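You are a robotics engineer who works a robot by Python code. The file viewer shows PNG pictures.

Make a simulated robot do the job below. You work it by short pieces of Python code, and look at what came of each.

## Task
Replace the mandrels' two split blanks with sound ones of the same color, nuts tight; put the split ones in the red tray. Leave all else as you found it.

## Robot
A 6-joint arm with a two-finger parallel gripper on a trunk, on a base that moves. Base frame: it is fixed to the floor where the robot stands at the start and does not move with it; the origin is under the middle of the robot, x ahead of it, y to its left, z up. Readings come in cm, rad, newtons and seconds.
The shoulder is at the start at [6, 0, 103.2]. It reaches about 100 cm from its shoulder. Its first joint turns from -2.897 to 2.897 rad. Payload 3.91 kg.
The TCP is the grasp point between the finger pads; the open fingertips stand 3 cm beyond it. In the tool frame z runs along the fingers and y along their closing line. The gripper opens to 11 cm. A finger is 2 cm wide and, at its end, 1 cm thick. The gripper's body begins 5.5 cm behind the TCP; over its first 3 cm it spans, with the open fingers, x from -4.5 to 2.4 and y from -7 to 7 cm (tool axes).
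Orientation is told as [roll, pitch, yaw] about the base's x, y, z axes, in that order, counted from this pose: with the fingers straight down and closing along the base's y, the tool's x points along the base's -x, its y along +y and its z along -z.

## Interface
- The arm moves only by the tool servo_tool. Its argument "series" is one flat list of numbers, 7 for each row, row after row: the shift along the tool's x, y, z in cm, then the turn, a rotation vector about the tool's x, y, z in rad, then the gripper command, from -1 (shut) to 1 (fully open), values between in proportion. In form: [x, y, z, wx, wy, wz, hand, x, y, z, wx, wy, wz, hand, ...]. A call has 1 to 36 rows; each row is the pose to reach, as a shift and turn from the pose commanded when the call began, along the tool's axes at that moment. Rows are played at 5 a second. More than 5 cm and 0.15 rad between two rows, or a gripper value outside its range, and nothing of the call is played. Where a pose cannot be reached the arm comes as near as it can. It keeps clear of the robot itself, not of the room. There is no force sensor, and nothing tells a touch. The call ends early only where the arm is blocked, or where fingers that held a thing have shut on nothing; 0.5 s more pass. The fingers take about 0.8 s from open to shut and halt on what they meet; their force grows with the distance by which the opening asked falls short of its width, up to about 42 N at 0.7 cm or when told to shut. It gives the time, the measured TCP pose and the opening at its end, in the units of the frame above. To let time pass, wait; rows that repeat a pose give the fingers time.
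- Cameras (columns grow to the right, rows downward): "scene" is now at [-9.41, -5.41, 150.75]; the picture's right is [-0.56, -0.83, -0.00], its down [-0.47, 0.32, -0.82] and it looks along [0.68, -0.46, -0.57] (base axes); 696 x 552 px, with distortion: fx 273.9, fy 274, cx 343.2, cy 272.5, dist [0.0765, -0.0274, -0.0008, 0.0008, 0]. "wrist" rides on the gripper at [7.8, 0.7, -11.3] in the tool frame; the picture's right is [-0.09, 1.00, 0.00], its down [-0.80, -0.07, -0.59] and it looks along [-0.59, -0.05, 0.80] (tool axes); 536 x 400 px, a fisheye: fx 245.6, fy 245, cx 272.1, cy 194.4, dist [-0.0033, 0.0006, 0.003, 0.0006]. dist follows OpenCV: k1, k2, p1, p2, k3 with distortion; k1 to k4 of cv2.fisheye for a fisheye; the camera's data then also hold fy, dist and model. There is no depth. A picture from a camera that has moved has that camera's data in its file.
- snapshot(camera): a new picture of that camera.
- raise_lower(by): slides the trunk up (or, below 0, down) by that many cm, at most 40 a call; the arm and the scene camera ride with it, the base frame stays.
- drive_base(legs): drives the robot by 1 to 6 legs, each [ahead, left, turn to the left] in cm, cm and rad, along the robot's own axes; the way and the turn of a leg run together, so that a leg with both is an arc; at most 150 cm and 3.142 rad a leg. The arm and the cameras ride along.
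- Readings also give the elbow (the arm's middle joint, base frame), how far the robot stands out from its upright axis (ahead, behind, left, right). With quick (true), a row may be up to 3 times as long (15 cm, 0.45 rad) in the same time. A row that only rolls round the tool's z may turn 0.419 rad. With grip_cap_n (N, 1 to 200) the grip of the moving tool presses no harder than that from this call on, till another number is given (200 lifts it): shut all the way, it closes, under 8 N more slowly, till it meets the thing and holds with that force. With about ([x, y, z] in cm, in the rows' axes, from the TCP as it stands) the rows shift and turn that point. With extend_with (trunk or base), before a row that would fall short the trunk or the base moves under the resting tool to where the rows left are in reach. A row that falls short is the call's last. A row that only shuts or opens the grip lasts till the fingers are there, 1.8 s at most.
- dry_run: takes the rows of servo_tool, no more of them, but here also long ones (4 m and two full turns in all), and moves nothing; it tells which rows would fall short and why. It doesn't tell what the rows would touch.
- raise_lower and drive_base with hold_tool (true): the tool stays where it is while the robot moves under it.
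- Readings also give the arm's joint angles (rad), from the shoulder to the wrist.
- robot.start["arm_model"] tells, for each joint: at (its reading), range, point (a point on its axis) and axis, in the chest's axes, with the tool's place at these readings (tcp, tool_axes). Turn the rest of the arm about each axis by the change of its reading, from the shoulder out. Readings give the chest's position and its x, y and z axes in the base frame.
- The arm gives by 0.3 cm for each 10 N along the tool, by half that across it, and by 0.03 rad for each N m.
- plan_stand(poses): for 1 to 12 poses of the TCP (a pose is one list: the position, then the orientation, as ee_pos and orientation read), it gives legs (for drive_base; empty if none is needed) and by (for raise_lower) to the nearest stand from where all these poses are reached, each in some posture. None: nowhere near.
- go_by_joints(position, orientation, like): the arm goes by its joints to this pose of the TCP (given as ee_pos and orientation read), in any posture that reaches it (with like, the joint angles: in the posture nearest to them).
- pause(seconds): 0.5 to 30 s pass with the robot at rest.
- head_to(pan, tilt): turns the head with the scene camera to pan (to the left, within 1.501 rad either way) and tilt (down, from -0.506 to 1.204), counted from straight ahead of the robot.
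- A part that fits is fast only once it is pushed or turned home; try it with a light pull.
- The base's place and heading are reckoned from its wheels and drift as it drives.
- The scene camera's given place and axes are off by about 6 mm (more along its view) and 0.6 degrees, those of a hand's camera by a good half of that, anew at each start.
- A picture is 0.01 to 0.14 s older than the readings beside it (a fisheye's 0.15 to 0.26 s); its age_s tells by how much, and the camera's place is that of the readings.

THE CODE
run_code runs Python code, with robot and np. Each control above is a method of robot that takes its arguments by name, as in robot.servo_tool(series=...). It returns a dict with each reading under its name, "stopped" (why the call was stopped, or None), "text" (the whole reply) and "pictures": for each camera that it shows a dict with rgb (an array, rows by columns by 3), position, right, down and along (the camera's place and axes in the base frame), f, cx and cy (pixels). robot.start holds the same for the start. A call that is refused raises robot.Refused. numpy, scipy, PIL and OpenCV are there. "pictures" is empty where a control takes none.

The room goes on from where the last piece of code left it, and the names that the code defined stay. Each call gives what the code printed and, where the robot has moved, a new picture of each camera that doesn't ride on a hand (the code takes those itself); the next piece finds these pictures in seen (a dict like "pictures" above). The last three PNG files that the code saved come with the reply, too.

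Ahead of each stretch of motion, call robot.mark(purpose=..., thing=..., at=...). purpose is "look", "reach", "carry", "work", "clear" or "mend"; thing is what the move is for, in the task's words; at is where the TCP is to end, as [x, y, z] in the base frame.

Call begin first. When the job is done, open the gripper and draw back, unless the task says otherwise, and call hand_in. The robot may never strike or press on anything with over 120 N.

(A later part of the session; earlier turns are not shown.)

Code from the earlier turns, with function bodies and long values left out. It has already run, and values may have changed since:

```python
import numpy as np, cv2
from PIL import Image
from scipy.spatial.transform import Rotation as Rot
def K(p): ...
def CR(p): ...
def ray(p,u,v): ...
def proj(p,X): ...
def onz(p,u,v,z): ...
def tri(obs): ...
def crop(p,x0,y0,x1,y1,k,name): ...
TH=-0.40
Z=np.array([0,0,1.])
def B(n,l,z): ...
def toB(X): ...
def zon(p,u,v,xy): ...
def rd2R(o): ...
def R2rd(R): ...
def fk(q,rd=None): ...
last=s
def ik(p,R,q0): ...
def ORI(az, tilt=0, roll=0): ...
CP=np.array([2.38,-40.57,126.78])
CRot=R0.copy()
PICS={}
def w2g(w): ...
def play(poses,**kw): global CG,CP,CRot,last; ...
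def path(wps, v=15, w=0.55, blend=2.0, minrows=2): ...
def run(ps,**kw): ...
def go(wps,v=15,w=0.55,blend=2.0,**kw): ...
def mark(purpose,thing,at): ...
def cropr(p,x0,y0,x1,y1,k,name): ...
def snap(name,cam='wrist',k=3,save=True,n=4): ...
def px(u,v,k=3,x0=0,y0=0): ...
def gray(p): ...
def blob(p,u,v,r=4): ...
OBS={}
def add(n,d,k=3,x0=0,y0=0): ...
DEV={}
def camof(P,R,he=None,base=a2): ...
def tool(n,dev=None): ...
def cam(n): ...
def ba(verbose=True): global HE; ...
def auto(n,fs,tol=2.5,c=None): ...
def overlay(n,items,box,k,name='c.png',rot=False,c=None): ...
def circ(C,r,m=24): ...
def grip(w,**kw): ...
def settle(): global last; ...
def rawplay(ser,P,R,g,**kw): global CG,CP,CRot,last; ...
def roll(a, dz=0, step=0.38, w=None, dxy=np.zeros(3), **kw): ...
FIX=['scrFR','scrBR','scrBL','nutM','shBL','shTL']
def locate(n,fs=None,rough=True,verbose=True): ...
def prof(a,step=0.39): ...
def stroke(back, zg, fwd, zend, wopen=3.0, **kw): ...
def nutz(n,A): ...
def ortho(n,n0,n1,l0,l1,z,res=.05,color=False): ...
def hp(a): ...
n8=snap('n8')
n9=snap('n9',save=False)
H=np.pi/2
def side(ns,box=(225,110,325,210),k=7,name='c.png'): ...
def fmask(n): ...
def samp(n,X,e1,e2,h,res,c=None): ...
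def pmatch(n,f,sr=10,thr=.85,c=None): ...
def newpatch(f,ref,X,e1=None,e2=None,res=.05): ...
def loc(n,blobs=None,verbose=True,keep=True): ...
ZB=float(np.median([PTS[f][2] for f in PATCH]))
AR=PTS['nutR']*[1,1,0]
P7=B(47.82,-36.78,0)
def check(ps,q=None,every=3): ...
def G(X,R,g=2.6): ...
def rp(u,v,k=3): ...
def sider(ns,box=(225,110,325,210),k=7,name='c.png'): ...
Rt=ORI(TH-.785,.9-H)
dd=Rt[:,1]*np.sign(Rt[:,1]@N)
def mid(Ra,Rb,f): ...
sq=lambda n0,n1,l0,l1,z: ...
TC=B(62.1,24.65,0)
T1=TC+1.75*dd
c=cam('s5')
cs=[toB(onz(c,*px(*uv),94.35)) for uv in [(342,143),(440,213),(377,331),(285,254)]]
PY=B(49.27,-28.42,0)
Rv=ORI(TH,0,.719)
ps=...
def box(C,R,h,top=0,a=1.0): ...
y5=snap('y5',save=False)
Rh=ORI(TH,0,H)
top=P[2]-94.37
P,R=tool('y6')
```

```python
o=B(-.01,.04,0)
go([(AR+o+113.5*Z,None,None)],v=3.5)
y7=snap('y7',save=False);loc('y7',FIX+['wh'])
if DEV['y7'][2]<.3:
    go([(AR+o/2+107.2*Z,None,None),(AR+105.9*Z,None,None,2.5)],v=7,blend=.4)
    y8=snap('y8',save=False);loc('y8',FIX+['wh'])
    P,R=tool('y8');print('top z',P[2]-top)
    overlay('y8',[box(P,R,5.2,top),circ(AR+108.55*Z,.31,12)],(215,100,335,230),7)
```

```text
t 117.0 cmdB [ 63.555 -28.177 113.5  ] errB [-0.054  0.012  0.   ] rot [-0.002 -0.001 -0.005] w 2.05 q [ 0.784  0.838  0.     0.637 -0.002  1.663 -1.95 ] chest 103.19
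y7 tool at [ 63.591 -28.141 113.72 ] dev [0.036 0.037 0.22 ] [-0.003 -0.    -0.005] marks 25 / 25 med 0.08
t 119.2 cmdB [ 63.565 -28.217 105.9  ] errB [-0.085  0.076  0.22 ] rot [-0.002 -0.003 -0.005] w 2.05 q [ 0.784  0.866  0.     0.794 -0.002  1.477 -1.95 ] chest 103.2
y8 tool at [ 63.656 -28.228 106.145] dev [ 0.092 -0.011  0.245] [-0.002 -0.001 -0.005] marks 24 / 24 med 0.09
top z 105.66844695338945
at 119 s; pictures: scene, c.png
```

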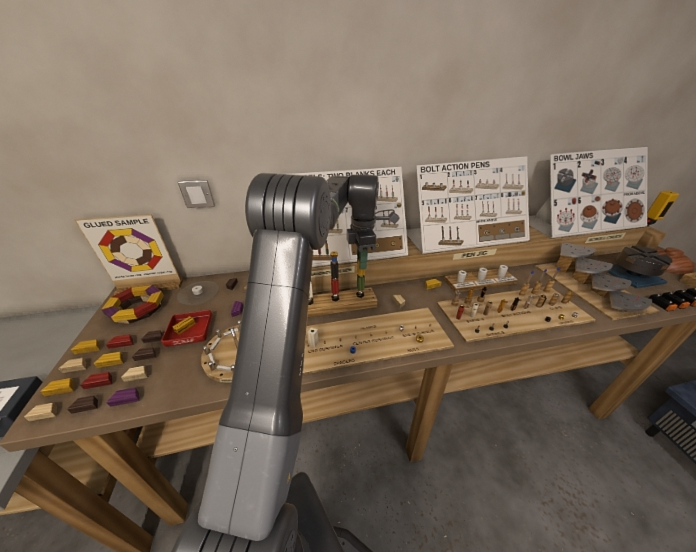

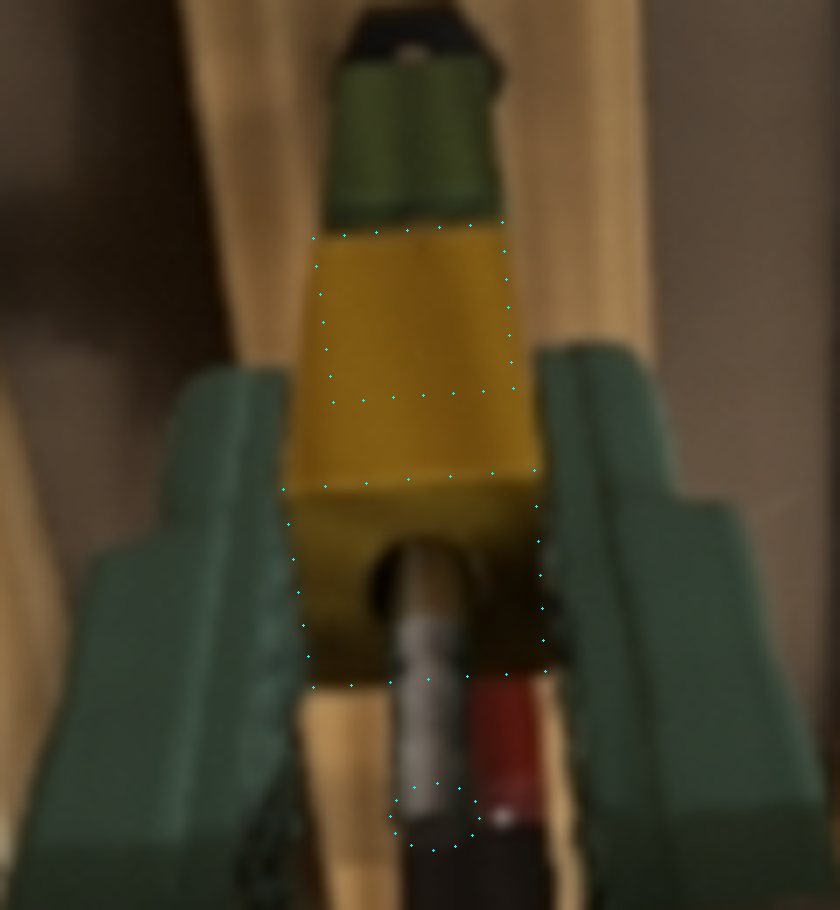

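```python
mark('clear','sound yellow blank',AR+113*Z)
grip(3.0,grip_cap_n=200)
y9=snap('y9',save=False);loc('y9',FIX+['wh'])
overlay('y9',[box(AR+105.55*Z,Rh,5.2)],(215,100,335,230),6,name='c2.png')
mark('reach','end bushing of the right mandrel',P7+92.85*Z)
go([(AR+113.2*Z,None,None,12),(B(57,-32,112),None,2.6),(P7+B(.8,.4,99.5),None,None),(P7+B(.05,.06,95),None,None,12),(P7+B(.05,.06,92.8),None,None,5)],v=18,blend=1.2)
grip(0,grip_cap_n=20)
e6=snap('e6',save=False);loc('e6')
side(['e2','e4','e6'],(240,130,310,200),7)
```

```text
t 120.0 cmdB [ 63.565 -28.217 105.9  ] errB [-0.095  0.126 -0.14 ] rot [-0.002 -0.001 -0.005] w 3.03 q [ 0.784  0.866  0.     0.796 -0.002  1.475 -1.95 ] chest 103.19
y9 tool at [ 63.656 -28.284 105.905] dev [ 0.091 -0.066  0.005] [-0.002 -0.001 -0.005] marks 24 / 24 med 0.06
t 124.2 cmdB [ 47.87 -36.72  92.8 ] errB [-0.118  0.018  0.13 ] rot [-0.002 -0.001 -0.005] w 2.71 q [ 1.031  0.827  0.     1.274  0.     1.037 -2.197] chest 103.22
t 126.2 cmdB [ 47.87 -36.72  92.8 ] errB [-0.068  0.105  0.02 ] rot [ 0.003  0.004 -0.004] w 1.33 q [ 1.03   0.829  0.     1.267  0.     1.049 -2.197] chest 103.22
e6 tool at [ 47.844 -36.68   92.826] dev [-0.026  0.04   0.026] [ 0.002  0.006 -0.003] marks 5 / 5 med 0.22
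at 126 s; pictures: scene, c2.png, c.png
```

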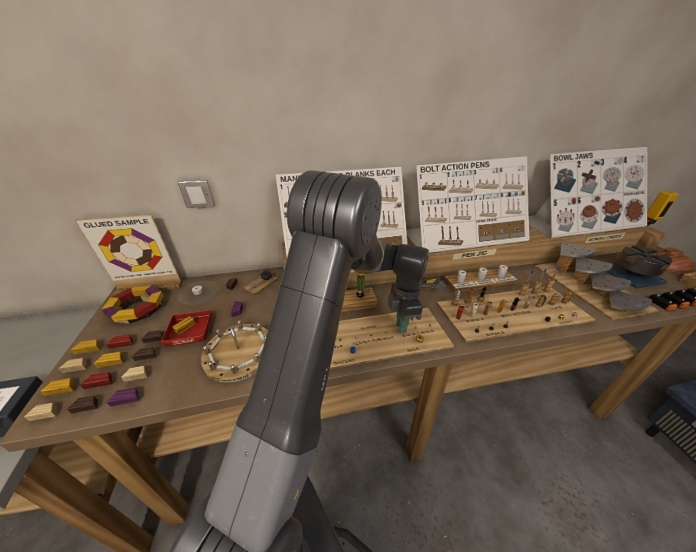

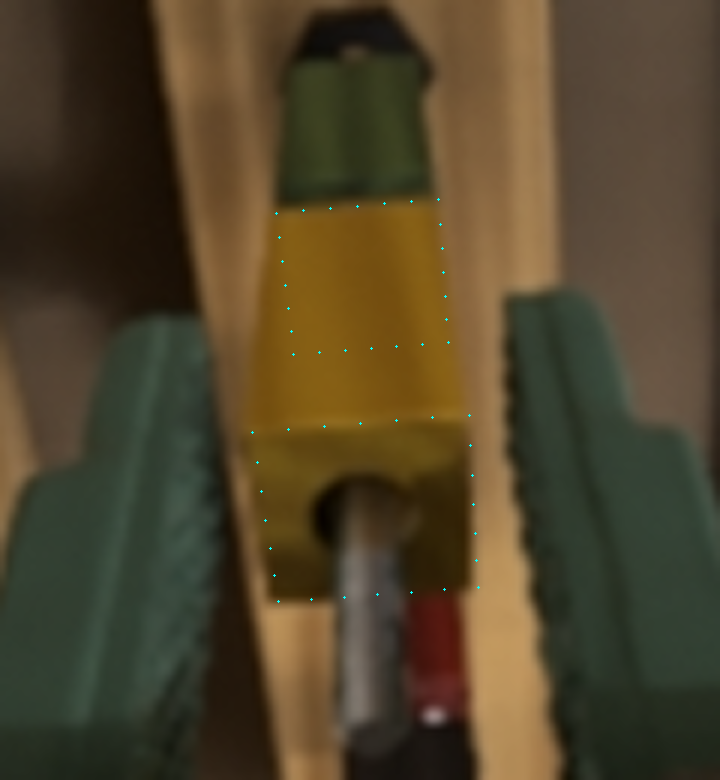

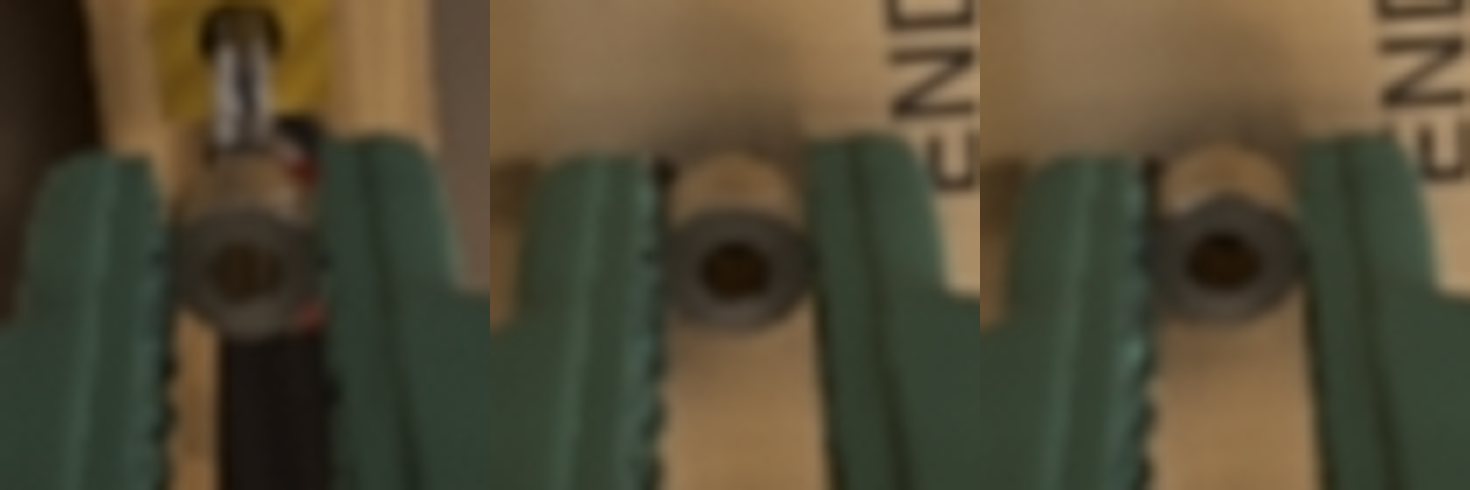

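```python
def inhand(n,zt,r=6.5,uv=(274.5,168)):
    c=camof(np.zeros(3),np.eye(3));return onz(c,*blob(PICS[n],*uv,r),zt)
print(inhand('e4',2.2),inhand('e6',2.2))
off=np.array([0.10,0,3.66])
def tipoff(n,off,A): P,R=tool(n);d=P+R@off-A;return d
def aim(A,off,R): return A-(R@off)*[1,1,0]
mark('carry','end bushing of the right mandrel',AR+108.55*Z)
A=aim(AR,off,Rh)
go([(CP+5*Z,None,None,9),(B(55,-33,110),None,None),(A+B(-1.8,-.9,113.8),None,None,15),(A+113.4*Z,None,None,7),(A+112.55*Z,None,None,2.5)],v=18,blend=1.1,grip_cap_n=35)
settle();e7=snap('e7',save=False);loc('e7',FIX+['wh']);print(toB(tipoff('e7',off,AR)))
P,R=tool('e7')
overlay('e7',[circ(P+R@[.1,0,2.2],.7),circ(P+R@off,.42),circ(AR+105.55*Z,.45),circ(AR+107*Z,.31,12)],(240,115,310,190),12)
```

```text
[-0.034  0.026  2.2  ] [ 0.065 -0.     2.2  ]
t 130.3 cmdB [ 63.565 -28.117 112.55 ] errB [-0.058  0.042  0.01 ] rot [ 0.003  0.006 -0.004] w 1.28 q [ 0.784  0.843  0.     0.653  0.002  1.651 -1.95 ] chest 103.21
e7 tool at [ 63.588 -28.157 112.633] dev [ 0.024 -0.039  0.083] [ 0.002  0.005 -0.005] marks 25 / 25 med 0.09
[  0.005  -0.031 108.972]
at 131 s; pictures: scene, c.png
```

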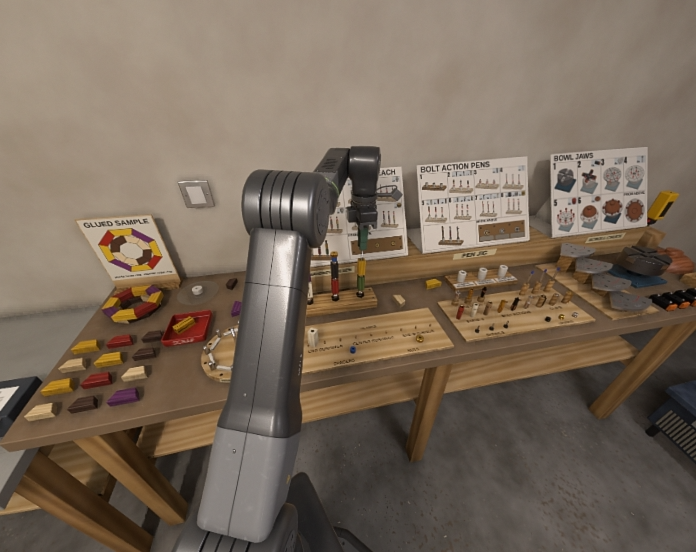

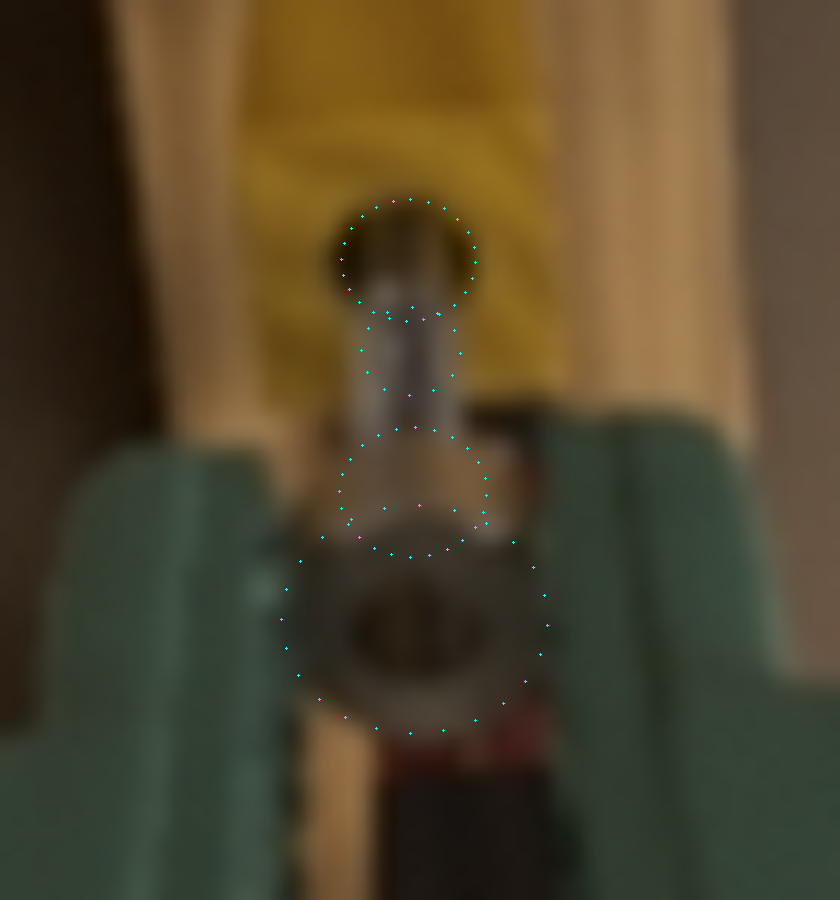

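```python
A=A+B(.03,-.02,0)
go([(A+111.55*Z,None,None)],v=1.8)
e8=snap('e8',save=False);loc('e8',FIX+['wh']);print(toB(tipoff('e8',off,AR)))
if DEV['e8'][2]<.3:
    go([(A+109.4*Z,None,None),(A+108.6*Z,None,None,2)],v=5,blend=.3)
    e9=snap('e9',save=False);loc('e9',FIX+['wh']);print(toB(tipoff('e9',off,AR)))
    side(['e1','e8','e9'],(240,125,310,200),7)
else: side(['e7','e8'],(240,125,310,200),9)
```

```text
t 131.9 cmdB [ 63.595 -28.137 111.55 ] errB [-0.016  0.07   0.08 ] rot [ 0.005  0.006 -0.004] w 1.28 q [ 0.784  0.846  0.     0.67   0.003  1.63  -1.95 ] chest 103.21
e8 tool at [ 63.606 -28.119 111.789] dev [0.012 0.018 0.239] [ 0.005  0.005 -0.005] marks 25 / 25 med 0.06
[  0.025   0.015 108.129]
t 133.8 cmdB [ 63.595 -28.137 108.6  ] errB [-0.053  0.185 -0.02 ] rot [ 0.003  0.006 -0.004] w 1.28 q [ 0.782  0.853  0.     0.742  0.     1.55  -1.948] chest 103.21
e9 tool at [ 63.595 -28.091 108.663] dev [0.001 0.047 0.063] [ 0.004  0.005 -0.005] marks 24 / 24 med 0.07
[  0.011   0.04  105.003]
at 134 s; pictures: scene, c.png
```

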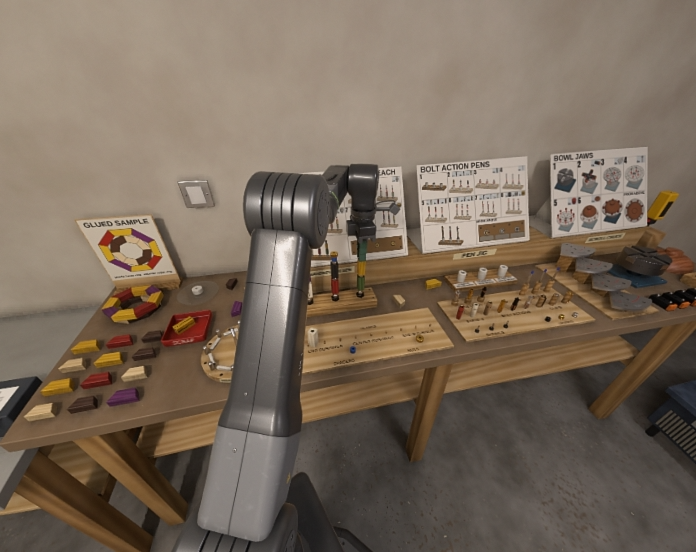

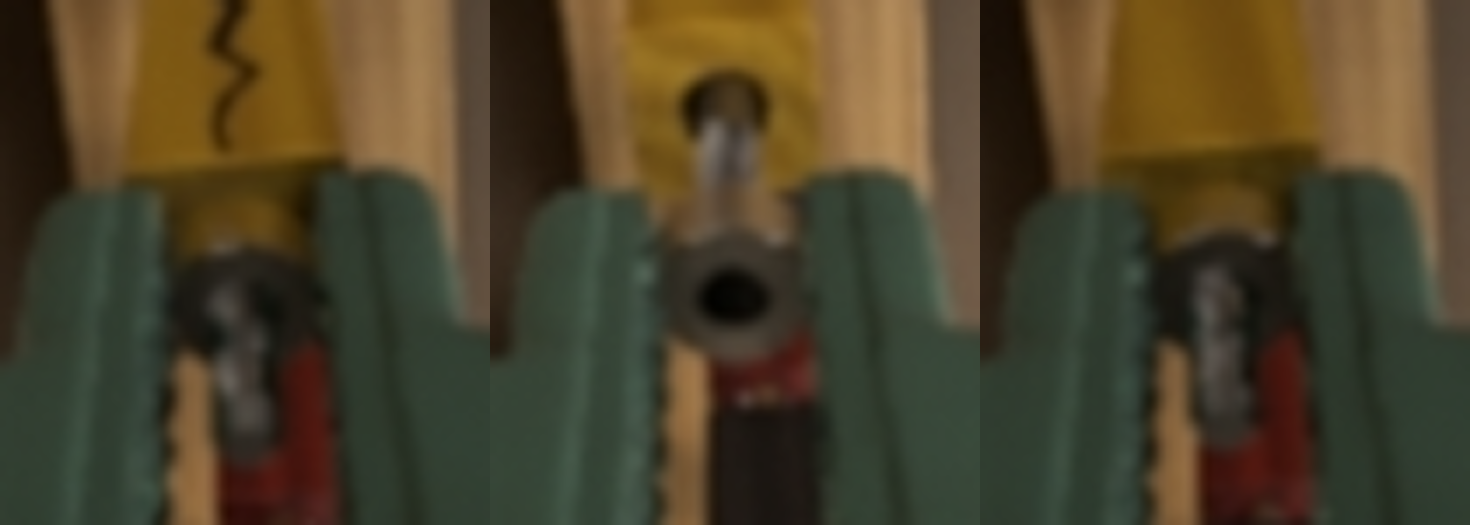

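```python
XS=onz(cam('s5'),*px(1047-700,399,7,225,110),ZB+1.4);print(toB(XS))
mark('clear','end bushing of the right mandrel',AR+113*Z)
grip(2.7,grip_cap_n=200)
A=XS*[1,1,0]-B(0,.08,0)
mark('reach','spacer of the right mandrel',A+92.6*Z)
go([(AR+113.2*Z,None,None,12),(B(56,-25.5,112),None,None),(A+B(1,0,99),None,None),(A+94.6*Z,None,None,12),(A+92.6*Z,None,None,5)],v=18,blend=1.2)
grip(0,grip_cap_n=35)
s6=snap('s6',save=False);loc('s6')
P,R=tool('s6');zt=P[2]-ZB-1.4;ih=inhand('s6',zt,7,(274.5,167));print(ih,R.T@(XS-P))
overlay('s6',[circ(P+R@ih,.8),circ(P+R@(ih+[0,0,1.4]),.8)],(240,125,310,200),9)
```

```text
[ 43.249 -21.082  90.566]
t 134.5 cmdB [ 63.595 -28.137 108.6  ] errB [-0.148  0.101 -0.09 ] rot [ 0.005 -0.003 -0.006] w 2.69 q [ 0.784  0.85   0.     0.749  0.003  1.539 -1.95 ] chest 103.21
t 138.9 cmdB [ 43.249 -21.162  92.6  ] errB [ 0.111 -0.145  0.   ] rot [ 0.005 -0.003 -0.006] w 2.69 q [ 0.812  0.613  0.     1.698  0.005  0.827 -1.981] chest 103.19
t 140.1 cmdB [ 43.249 -21.162  92.6  ] errB [0.06  0.051 0.08 ] rot [-0.003  0.002 -0.006] w 1.49 q [ 0.806  0.613  0.     1.702 -0.005  0.827 -1.969] chest 103.2
s6 tool at [ 43.262 -21.167  92.612] dev [ 0.012 -0.005  0.012] [ 0.    -0.    -0.005] marks 4 / 4 med 0.08
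[-0.051  0.036  2.046] [-0.084  0.013  2.046]
at 140 s; pictures: scene, c.png
```

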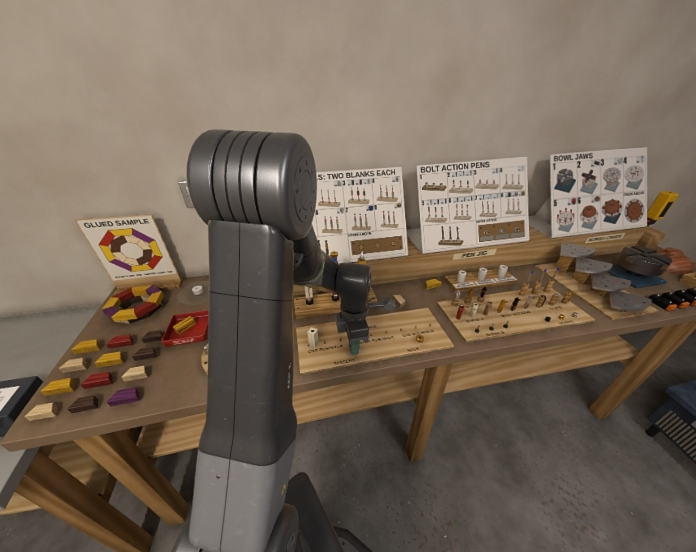

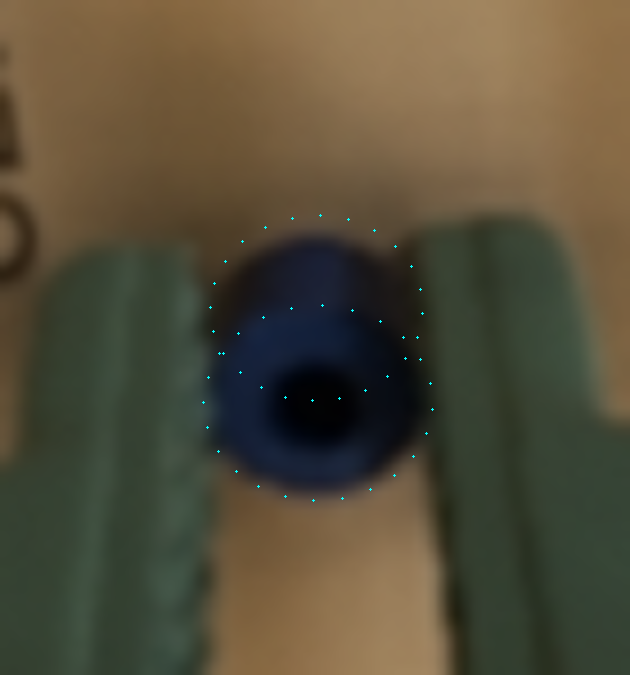

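```python
off=np.array([-0.11,0.02,3.44]);A=aim(AR,off,Rh)
mark('carry','spacer of the right mandrel',AR+109.85*Z)
go([(CP+5*Z,None,None,12),(B(53,-24.5,110),None,None),(A+B(-1.9,.6,113.6),None,None,15),(A+113.2*Z,None,None,7),(A+112.35*Z,None,None,2.5)],v=18,blend=1.1)
s7=snap('s7',save=False);loc('s7',FIX+['wh']);print(toB(tipoff('s7',off,AR)))
side(['s3','s7'],(240,115,310,190),9)
```

```text
t 144.3 cmdB [ 63.585 -28.327 112.35 ] errB [-0.062  0.009 -0.05 ] rot [-0.003  0.002 -0.006] w 1.49 q [ 0.784  0.843  0.     0.66  -0.003  1.637 -1.951] chest 103.12
s7 tool at [ 63.644 -28.335 112.398] dev [ 0.06  -0.007  0.048] [-0.004  0.002 -0.005] marks 25 / 25 med 0.08
[  0.052  -0.02  108.958]
at 144 s; pictures: scene, c.png
```

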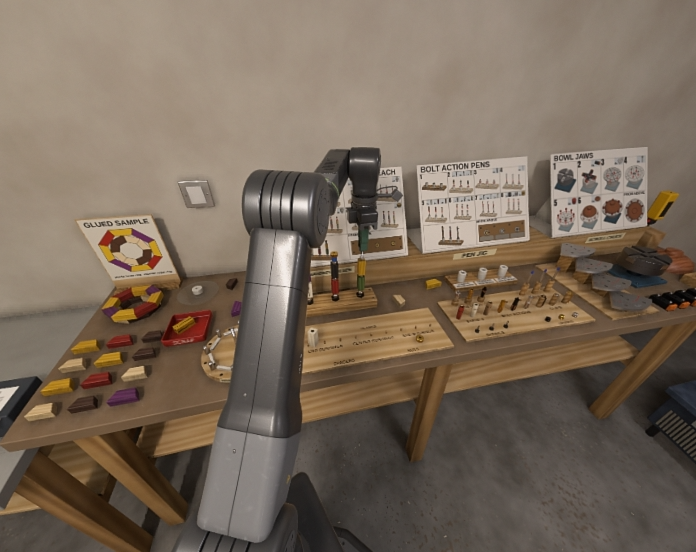

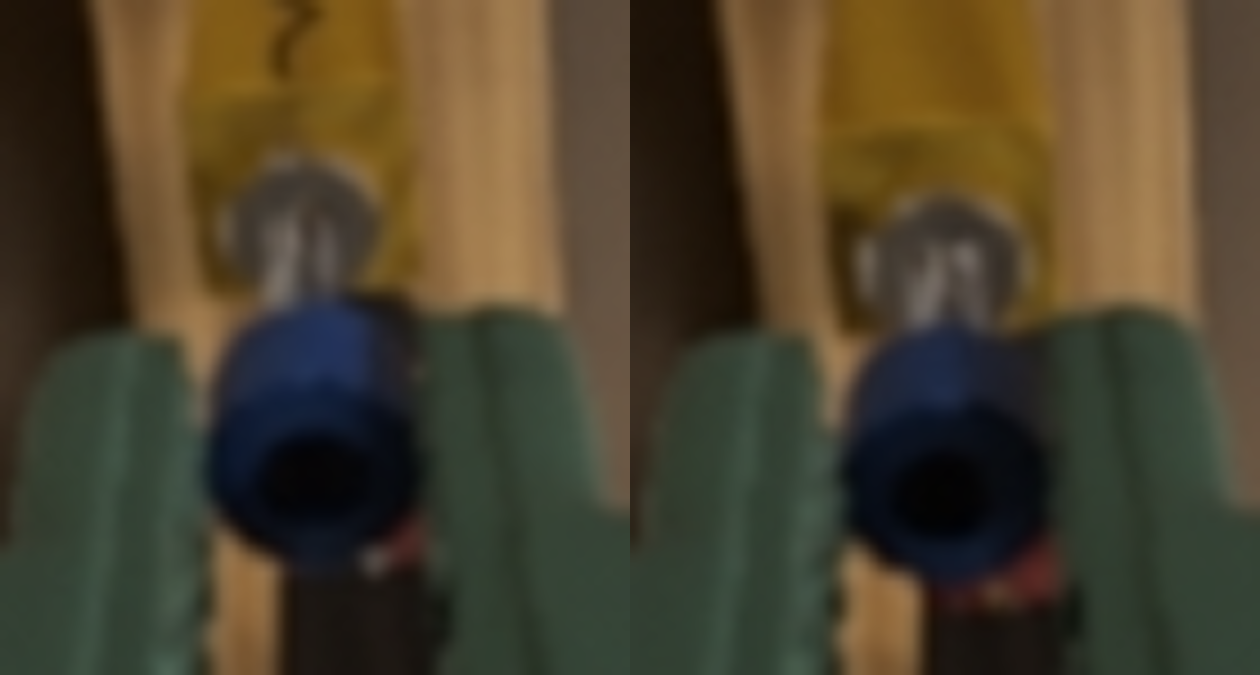

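```python
A=A+B(-.03,-.02,0)
go([(A+111.3*Z,None,None)],v=2)
s8=snap('s8',save=False);loc('s8',FIX+['wh']);print(toB(tipoff('s8',off,AR)))
if DEV['s8'][2]<.33:
    go([(A+109.75*Z,None,None)],v=3.5)
    s9=snap('s9',save=False);loc('s9',FIX+['wh']);print(toB(tipoff('s9',off,AR)))
    side(['s2','s8','s9'],(240,125,310,200),7)
else: side(['s7','s8'],(240,125,310,200),9)
```

```text
t 145.5 cmdB [ 63.555 -28.347 111.3  ] errB [-0.045  0.034  0.14 ] rot [-0.004  0.001 -0.006] w 1.49 q [ 0.784  0.843  0.     0.688 -0.005  1.607 -1.951] chest 103.12
s8 tool at [ 63.587 -28.397 111.487] dev [ 0.032 -0.05   0.187] [-0.004  0.002 -0.005] marks 25 / 25 med 0.08
[ -0.004  -0.085 108.046]
t 146.7 cmdB [ 63.555 -28.347 109.75 ] errB [-0.066 -0.072  0.24 ] rot [-0.003  0.002 -0.006] w 1.49 q [ 0.784  0.852  0.     0.71  -0.005  1.578 -1.951] chest 103.13
s9 tool at [ 63.623 -28.424 110.081] dev [ 0.068 -0.077  0.331] [-0.003  0.004 -0.005] marks 24 / 24 med 0.1
[  0.027  -0.107 106.641]
at 147 s; pictures: scene, c.png
```

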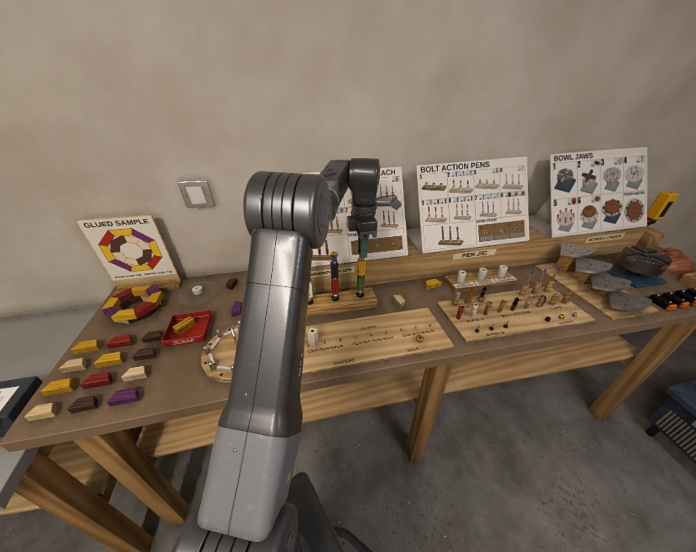

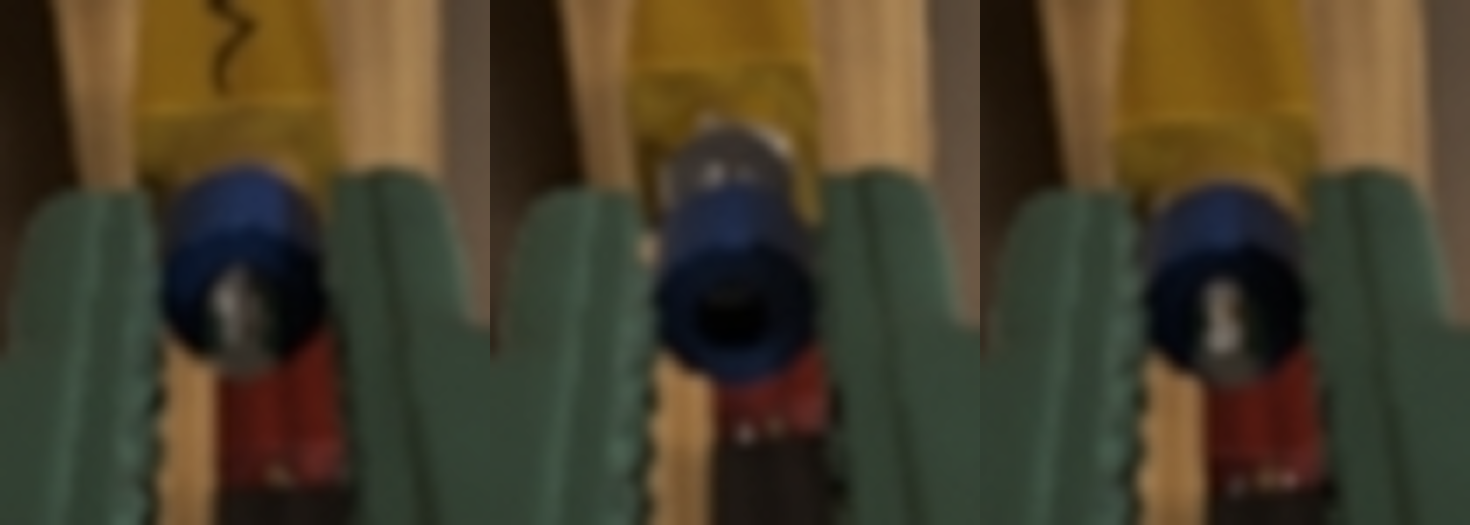

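```python
XN=onz(cam('n9'),*blob(n9,274,174,7),ZB+1.22);print(toB(XN),toB(onz(cam('n8'),*blob(n8,274,171,7),ZB+1.22)))
mark('clear','spacer of the right mandrel',AR+113*Z)
grip(2.8,grip_cap_n=200)
s10=snap('s10',save=False);loc('s10',FIX+['wh'])
overlay('s10',[circ(AR+107.8*Z,.77),circ(AR+106.5*Z,.77)],(240,125,310,200),8,name='c2.png')
A=XN*[1,1,0];Rn=ORI(TH,0,2.05)
mark('reach','nut of the right mandrel',A+92.35*Z)
go([(AR+113.2*Z,None,None,12),(B(56,-33,112),ORI(TH,0,1.75),3.4),(A+B(1,.5,99),Rn,None),(A+94.6*Z,None,None,12),(A+92.33*Z,None,None,4)],v=18,blend=1.2)
m1=snap('m1',save=False);loc('m1')
P,R=tool('m1');print(inhand('m1',P[2]-ZB-1.22,7,(274.5,170)),blob(m1,274.5,170,7))
side(['m1'],(225,125,325,200),8)
```

```text
[ 43.156 -40.346  90.386] [ 43.174 -40.439  90.386]
t 147.8 cmdB [ 63.555 -28.347 109.75 ] errB [ 0.012 -0.05   0.06 ] rot [-0.003  0.004 -0.006] w 2.79 q [ 0.785  0.853  0.     0.712 -0.005  1.576 -1.951] chest 103.12
s10 tool at [ 63.659 -28.44  109.767] dev [ 0.105 -0.092  0.017] [-0.003  0.002 -0.005] marks 24 / 24 med 0.08
t 151.9 cmdB [ 43.156 -40.346  92.33 ] errB [-0.095 -0.001 -0.03 ] rot [-0.002 -0.002  0.001] w 3.39 q [ 1.133  0.822  0.     1.299  0.     1.018 -2.784] chest 103.26
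m1 tool at [ 43.061 -40.388  92.254] dev [-0.095 -0.042 -0.076] [ 0.001 -0.001  0.001] marks 4 / 4 med 0.2
[ 0.053 -0.092  1.869] (np.float64(272.6835771639235), np.float64(169.77092700289973))
at 152 s; pictures: scene, c2.png, c.png
```

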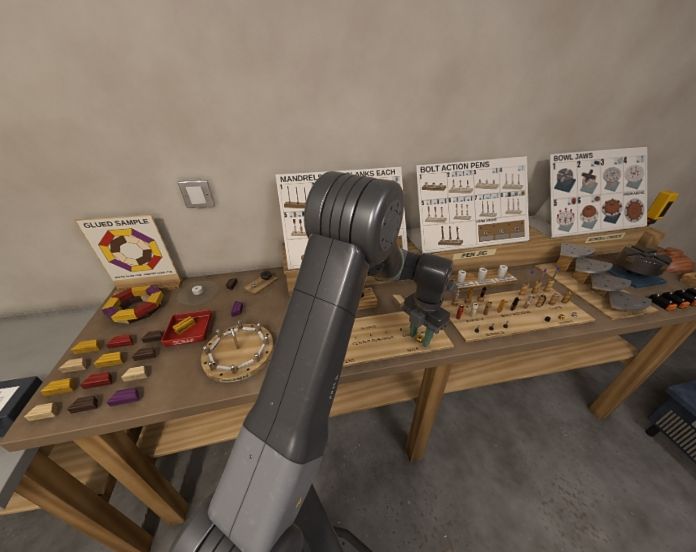

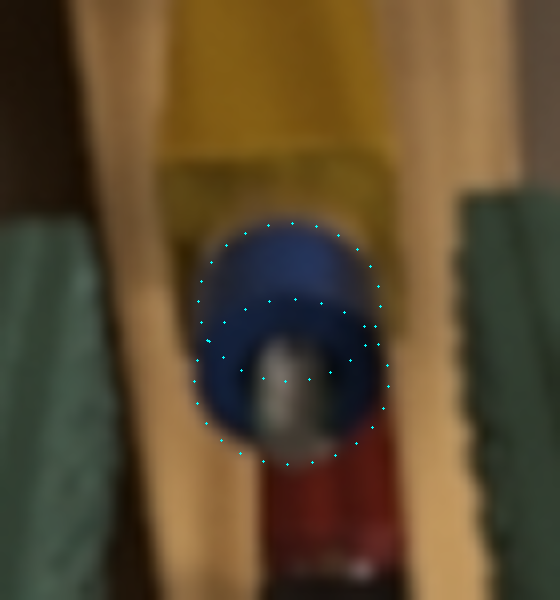

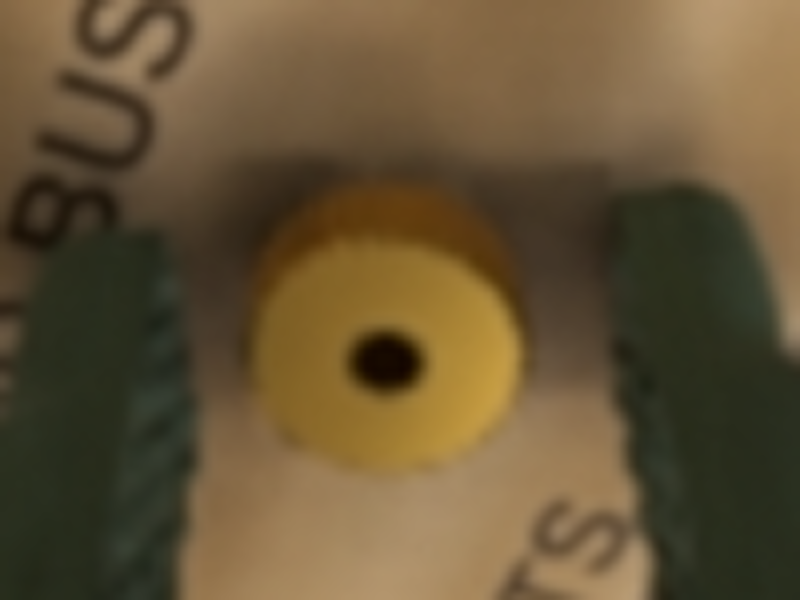

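```python
grip(0)
m2=snap('m2',save=False);loc('m2');P,R=tool('m2');zt=P[2]-ZB-1.22;ih=inhand('m2',zt,7,(274.5,170));print(ih)
off=np.array([ih[0],0.01,zt+1.22]);Rn=ORI(TH,0,2.45);A=aim(AR,off,Rn)
mark('carry','nut of the right mandrel',AR+111.35*Z)
go([(CP+5*Z,None,None,12),(B(53,-35,110),ORI(TH,0,2.25),None),(A+B(-1.7,-1.1,113.3),Rn,None,15),(A+112.9*Z,None,None,7),(A+112.0*Z,None,None,2.5)],v=18,blend=1.1)
m3=snap('m3',save=False);loc('m3',FIX+['wh']);print(toB(tipoff('m3',off,AR)),inhand('m3',zt,7,(274.5,170)))
side(['n6','m3'],(240,115,310,190),9)
```

```text
t 152.9 cmdB [ 43.156 -40.346  92.33 ] errB [-0.051 -0.004 -0.07 ] rot [-0.    -0.001  0.001] w 2.0 q [ 1.133  0.824  0.     1.297  0.     1.018 -2.784] chest 103.26
m2 tool at [ 43.218 -40.406  92.343] dev [ 0.061 -0.06   0.013] [-0.003  0.003  0.002] marks 4 / 5 med 0.23
[-0.092 -0.002  1.957]
t 157.1 cmdB [ 63.642 -28.269 112.   ] errB [-0.052  0.098  0.31 ] rot [-0.001 -0.001 -0.   ] w 2.0 q [ 0.784  0.843  0.     0.667 -0.003  1.628 -2.833] chest 103.24
m3 tool at [ 63.739 -28.242 112.005] dev [0.097 0.027 0.005] [-0.003 -0.    -0.001] marks 18 / 18 med 0.11
[  0.098   0.016 108.827] [-0.095 -0.014  1.957]
at 157 s; pictures: scene, c.png
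```

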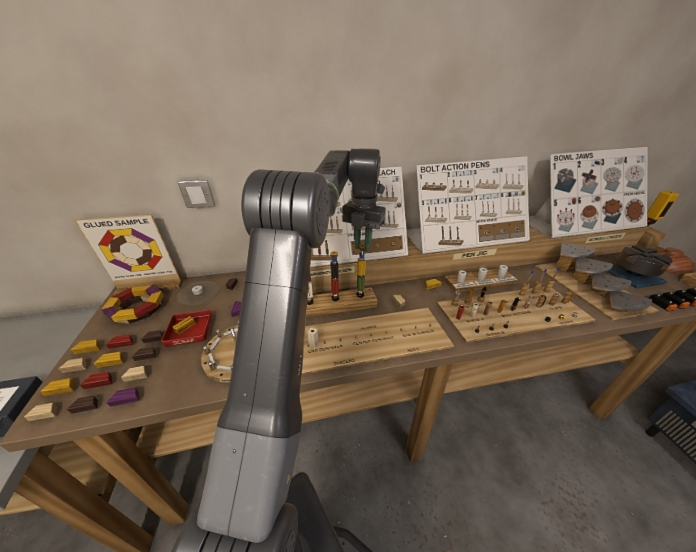

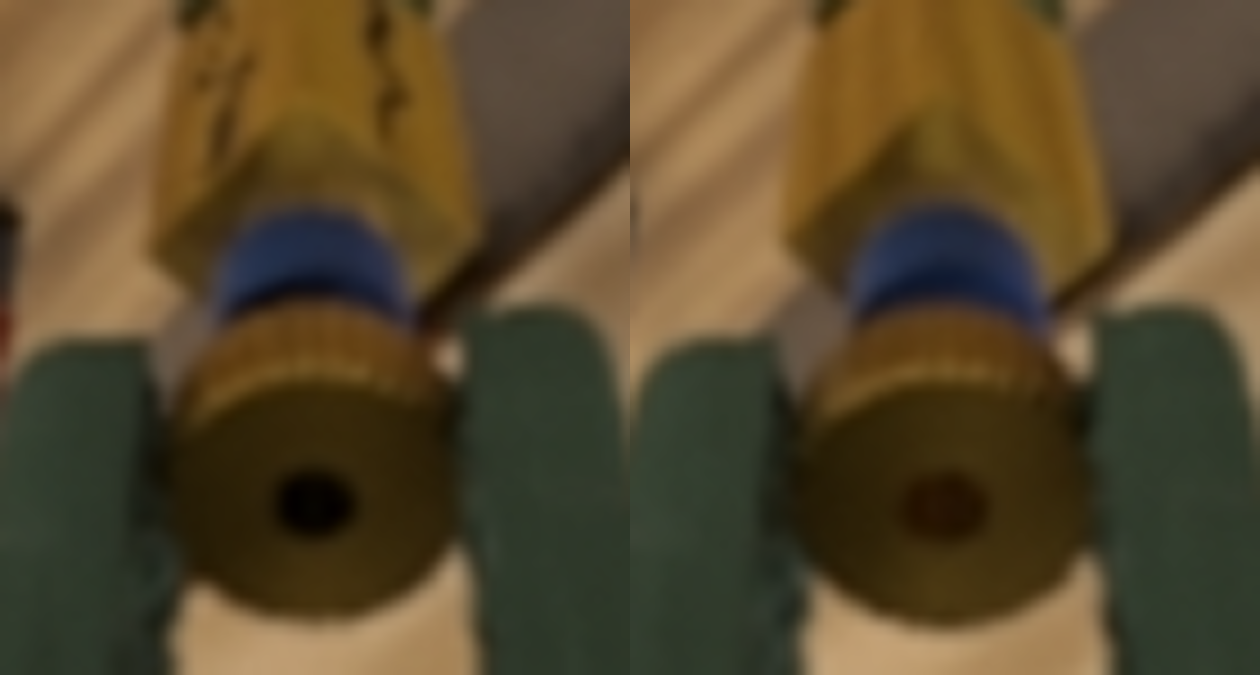

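```python
A=A+B(-.08,-.01,0)
go([(A+111.8*Z,None,None),(A+111.3*Z,None,None)],v=1.5,blend=.1)
m4=snap('m4',save=False);loc('m4',FIX+['wh']);d=tipoff('m4',off,AR);print(toB(d))
if np.hypot(*d[:2])<.08 and d[2]<108.5:
    mark('work','nut of the right mandrel',AR+111.15*Z)
    o2=np.array([off[0],0,0]);C0=CP+CRot@o2;ser=[]
    for x in prof(5.7,.33):
        Rr=Rot.from_rotvec([0,0,5.7*x]).as_matrix();ser+=list(o2-Rr@o2+[0,0,.13*x])+[0,0,5.7*x,-1]
    rawplay(ser,CP+CRot@np.array(ser[-7:-4]),CRot@Rr,-1)
    m5=snap('m5',save=False);loc('m5',FIX+['wh','nutL']);print(toB(tipoff('m5',off,AR)),inhand('m5',zt,7,(274.5,170)),nutz('m5',AR))
    side(['m4','m5'],(240,115,310,190),9)
```

```text
t 158.5 cmdB [ 63.562 -28.279 111.3  ] errB [0.01  0.252 0.1  ] rot [0.004 0.002 0.003] w 2.0 q [ 0.785  0.843  0.     0.686  0.002  1.613 -2.836] chest 103.24
m4 tool at [ 63.569 -28.196 111.516] dev [0.007 0.083 0.216] [-0.001  0.    -0.001] marks 18 / 18 med 0.09
[ -0.074   0.07  108.339]
at 159 s; pictures: scene
```

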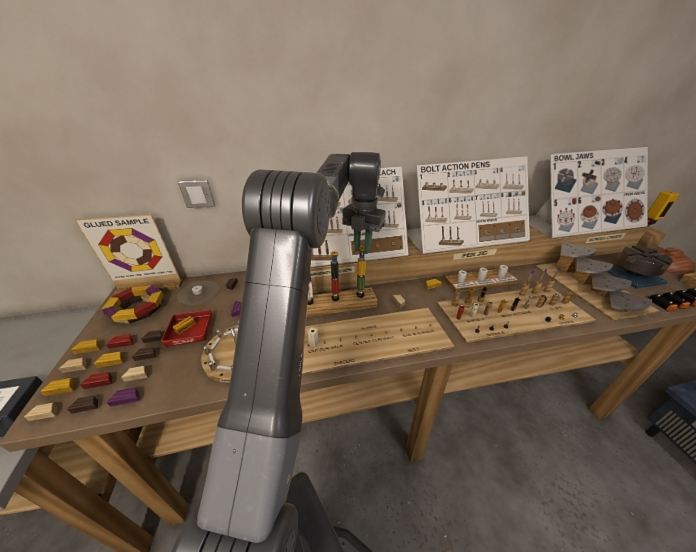

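```python
print(nutz('m4',AR),[nutz(n,AR)[2] for n in ['n1','n5','n6']])
mark('work','nut of the right mandrel',AR+111.15*Z)
def screw_first(A,xoff,dz,a=5.7):
    o2=np.array([xoff,0,0]);sh=CRot.T@((A-(CP+CRot@o2))*[1,1,0]);ser=[]
    for x in prof(a,.33):
        Rr=Rot.from_rotvec([0,0,a*x]).as_matrix();ser+=list(o2-Rr@o2+[0,0,dz*x]+sh*min(1,x*6))+[0,0,a*x,-1]
    return rawplay(ser,CP+CRot@np.array(ser[-7:-4]),CRot@Rr,-1)
screw_first(AR,-.04,.15)
m5=snap('m5',save=False);loc('m5',FIX+['wh','nutL']);print(inhand('m5',zt,7,(274.5,170)),nutz('m5',AR))
side(['m4','m5'],(240,115,310,190),9)
```

```text
[ 63.572 -28.21  109.725] [np.float64(109.08528574555467), np.float64(109.49162363167068), np.float64(109.7962176862266)]
t 162.9 cmdB [ 63.604 -28.222 111.15 ] errB [-0.187  0.228 -0.01 ] rot [ 0.001  0.003 -0.001] w 2.01 q [0.784 0.846 0.    0.686 0.    1.611 2.866] chest 103.24
m5 tool at [ 63.532 -28.223 111.238] dev [-0.072 -0.001  0.088] [-0.    -0.001  0.022] marks 14 / 14 med 0.18
[-0.092  0.007  1.957] [ 63.561 -28.241 109.479]
at 163 s; pictures: scene, c.png
```

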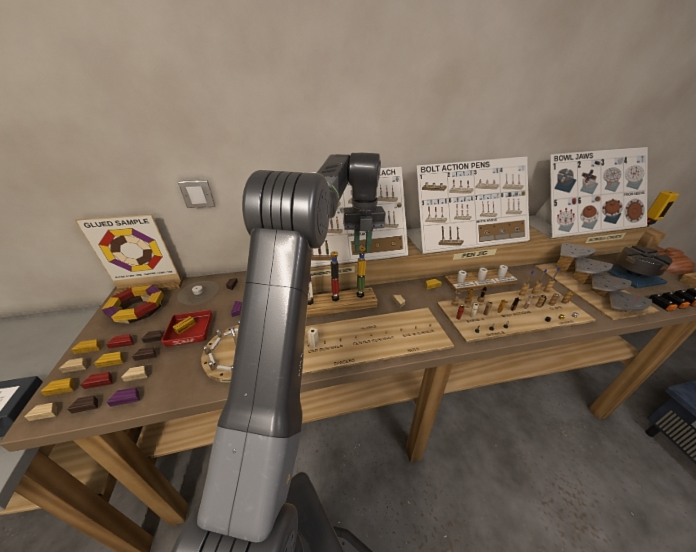

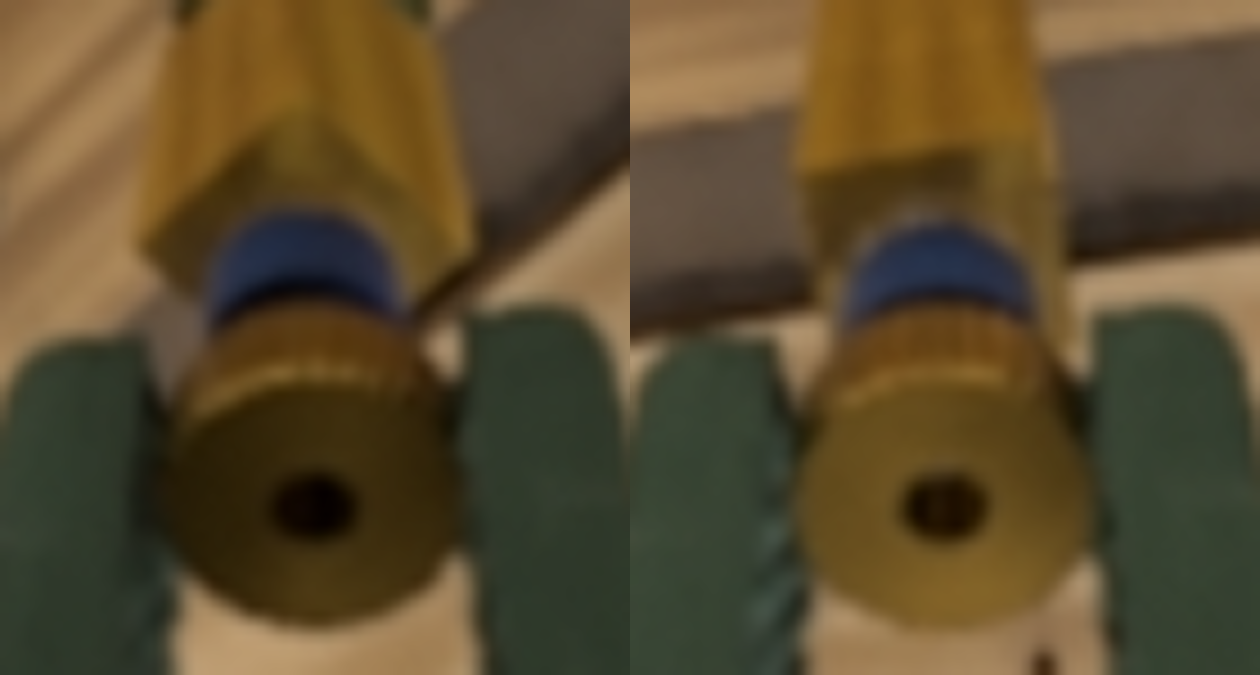

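```python
def stroke(A,back,zg,fwd,zend,wopen=3.0,**kw):
    ser=[0,0,0,0,0,0,w2g(wopen)];d1=CRot.T@(A+zg*Z-CP);d2=CRot.T@((zend-zg)*Z)
    for x in prof(back): ser+=list(d1*x)+[0,0,-back*x,w2g(wopen)]
    ser+=list(d1)+[0,0,-back,-1]
    for x in prof(fwd): ser+=list(d1+d2*x)+[0,0,-back-fwd*x,-1]
    return rawplay(ser,A+zend*Z,CRot@Rot.from_rotvec([0,0,-back-fwd]).as_matrix(),-1,**kw)
mark('work','nut of the right mandrel',AR+110.95*Z)
zg=111.33
for i in range(3):
    stroke(AR,5.7,zg,-5.7,zg-.13);zg-=.115
    n='m%d'%(6+i);snap(n,save=False);loc(n,FIX+['wh','nutL']);print(nutz(n,AR))
    if abs(Rot.from_matrix(rd2R(last['orientation'])@CRot.T).as_rotvec()[2])>.012: break
side(['n1',n],(240,115,310,190),9)
```

```text
t 171.9 cmdB [ 63.565 -28.217 111.2  ] errB [-0.089  0.215 -0.01 ] rot [ 0.003  0.001 -0.001] w 2.01 q [0.785 0.843 0.    0.688 0.002 1.609 2.868] chest 103.24
m6 too few marks ['scrBR', 'nutL']
[ 63.523 -28.425 108.426]
t 180.9 cmdB [ 63.565 -28.217 111.085] errB [ 0.008 -0.015  0.005] rot [0.001 0.003 0.001] w 2.01 q [0.784 0.845 0.    0.691 0.    1.606 2.866] chest 103.24
m7 tool at [ 63.715 -28.213 110.67 ] dev [ 0.151  0.004 -0.415] [ 0.004  0.    -0.002] marks 3 / 4 med 0.49
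[ 63.568 -28.198 108.46 ]
t 189.8 cmdB [ 63.565 -28.217 110.97 ] errB [-0.083  0.098  0.1  ] rot [ 0.     0.003 -0.002] w 2.01 q [ 0.784  0.846  0.     0.691 -0.002  1.606  2.869] chest 103.24
m8 tool at [ 63.524 -28.214 111.047] dev [-0.04   0.004  0.077] [-0.001 -0.     0.015] marks 12 / 13 med 0.13
[ 63.562 -28.235 109.137]
at 190 s; pictures: scene, c.png
```

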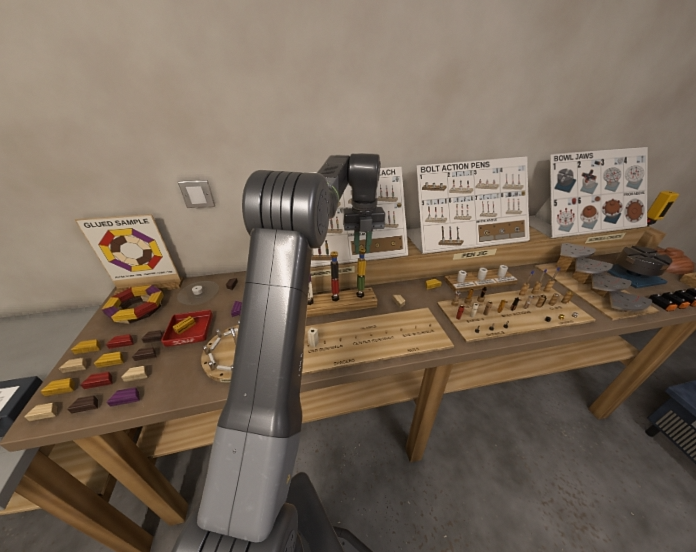

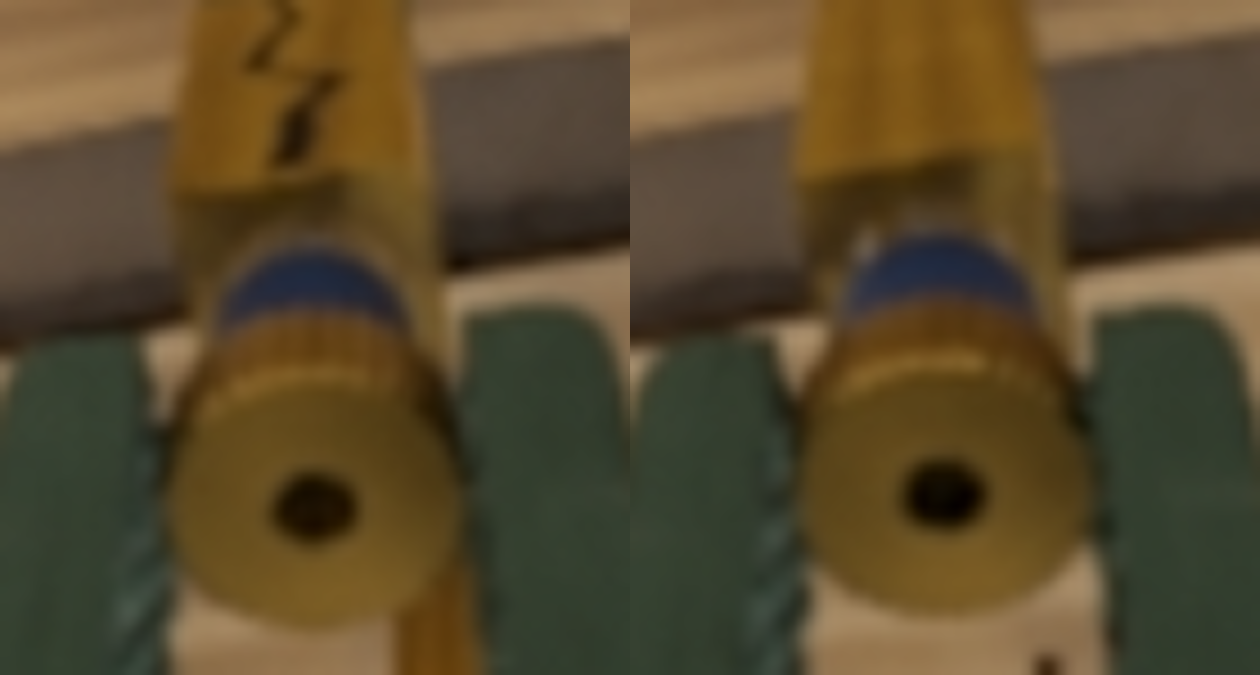

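```python
for k in [k for k in OBS if k[0] in('m6','m7')]: del OBS[k]
def lag(): return Rot.from_matrix(rd2R(last['orientation'])@CRot.T).as_rotvec()[2]
stroke(AR,5.7,110.9,-3.2,110.85)
print('lag',lag())
settle();snap('m9',save=False);loc('m9',FIX+['wh','nutL']);print(nutz('m9',AR))
side(['m9'],(225,105,325,200),8)
```

```text
t 197.4 cmdB [ 63.565 -28.217 110.85 ] errB [-0.053  0.079  0.19 ] rot [0.004 0.001 0.011] w 2.05 q [0.784 0.845 0.    0.693 0.002 1.602 0.353] chest 103.25
lag 0.010996988083293855
m9 tool at [ 63.551 -28.235 110.917] dev [-0.014 -0.018  0.067] [0.003 0.001 0.007] marks 15 / 15 med 0.12
[ 63.561 -28.221 109.069]
at 198 s; pictures: scene, c.png
```

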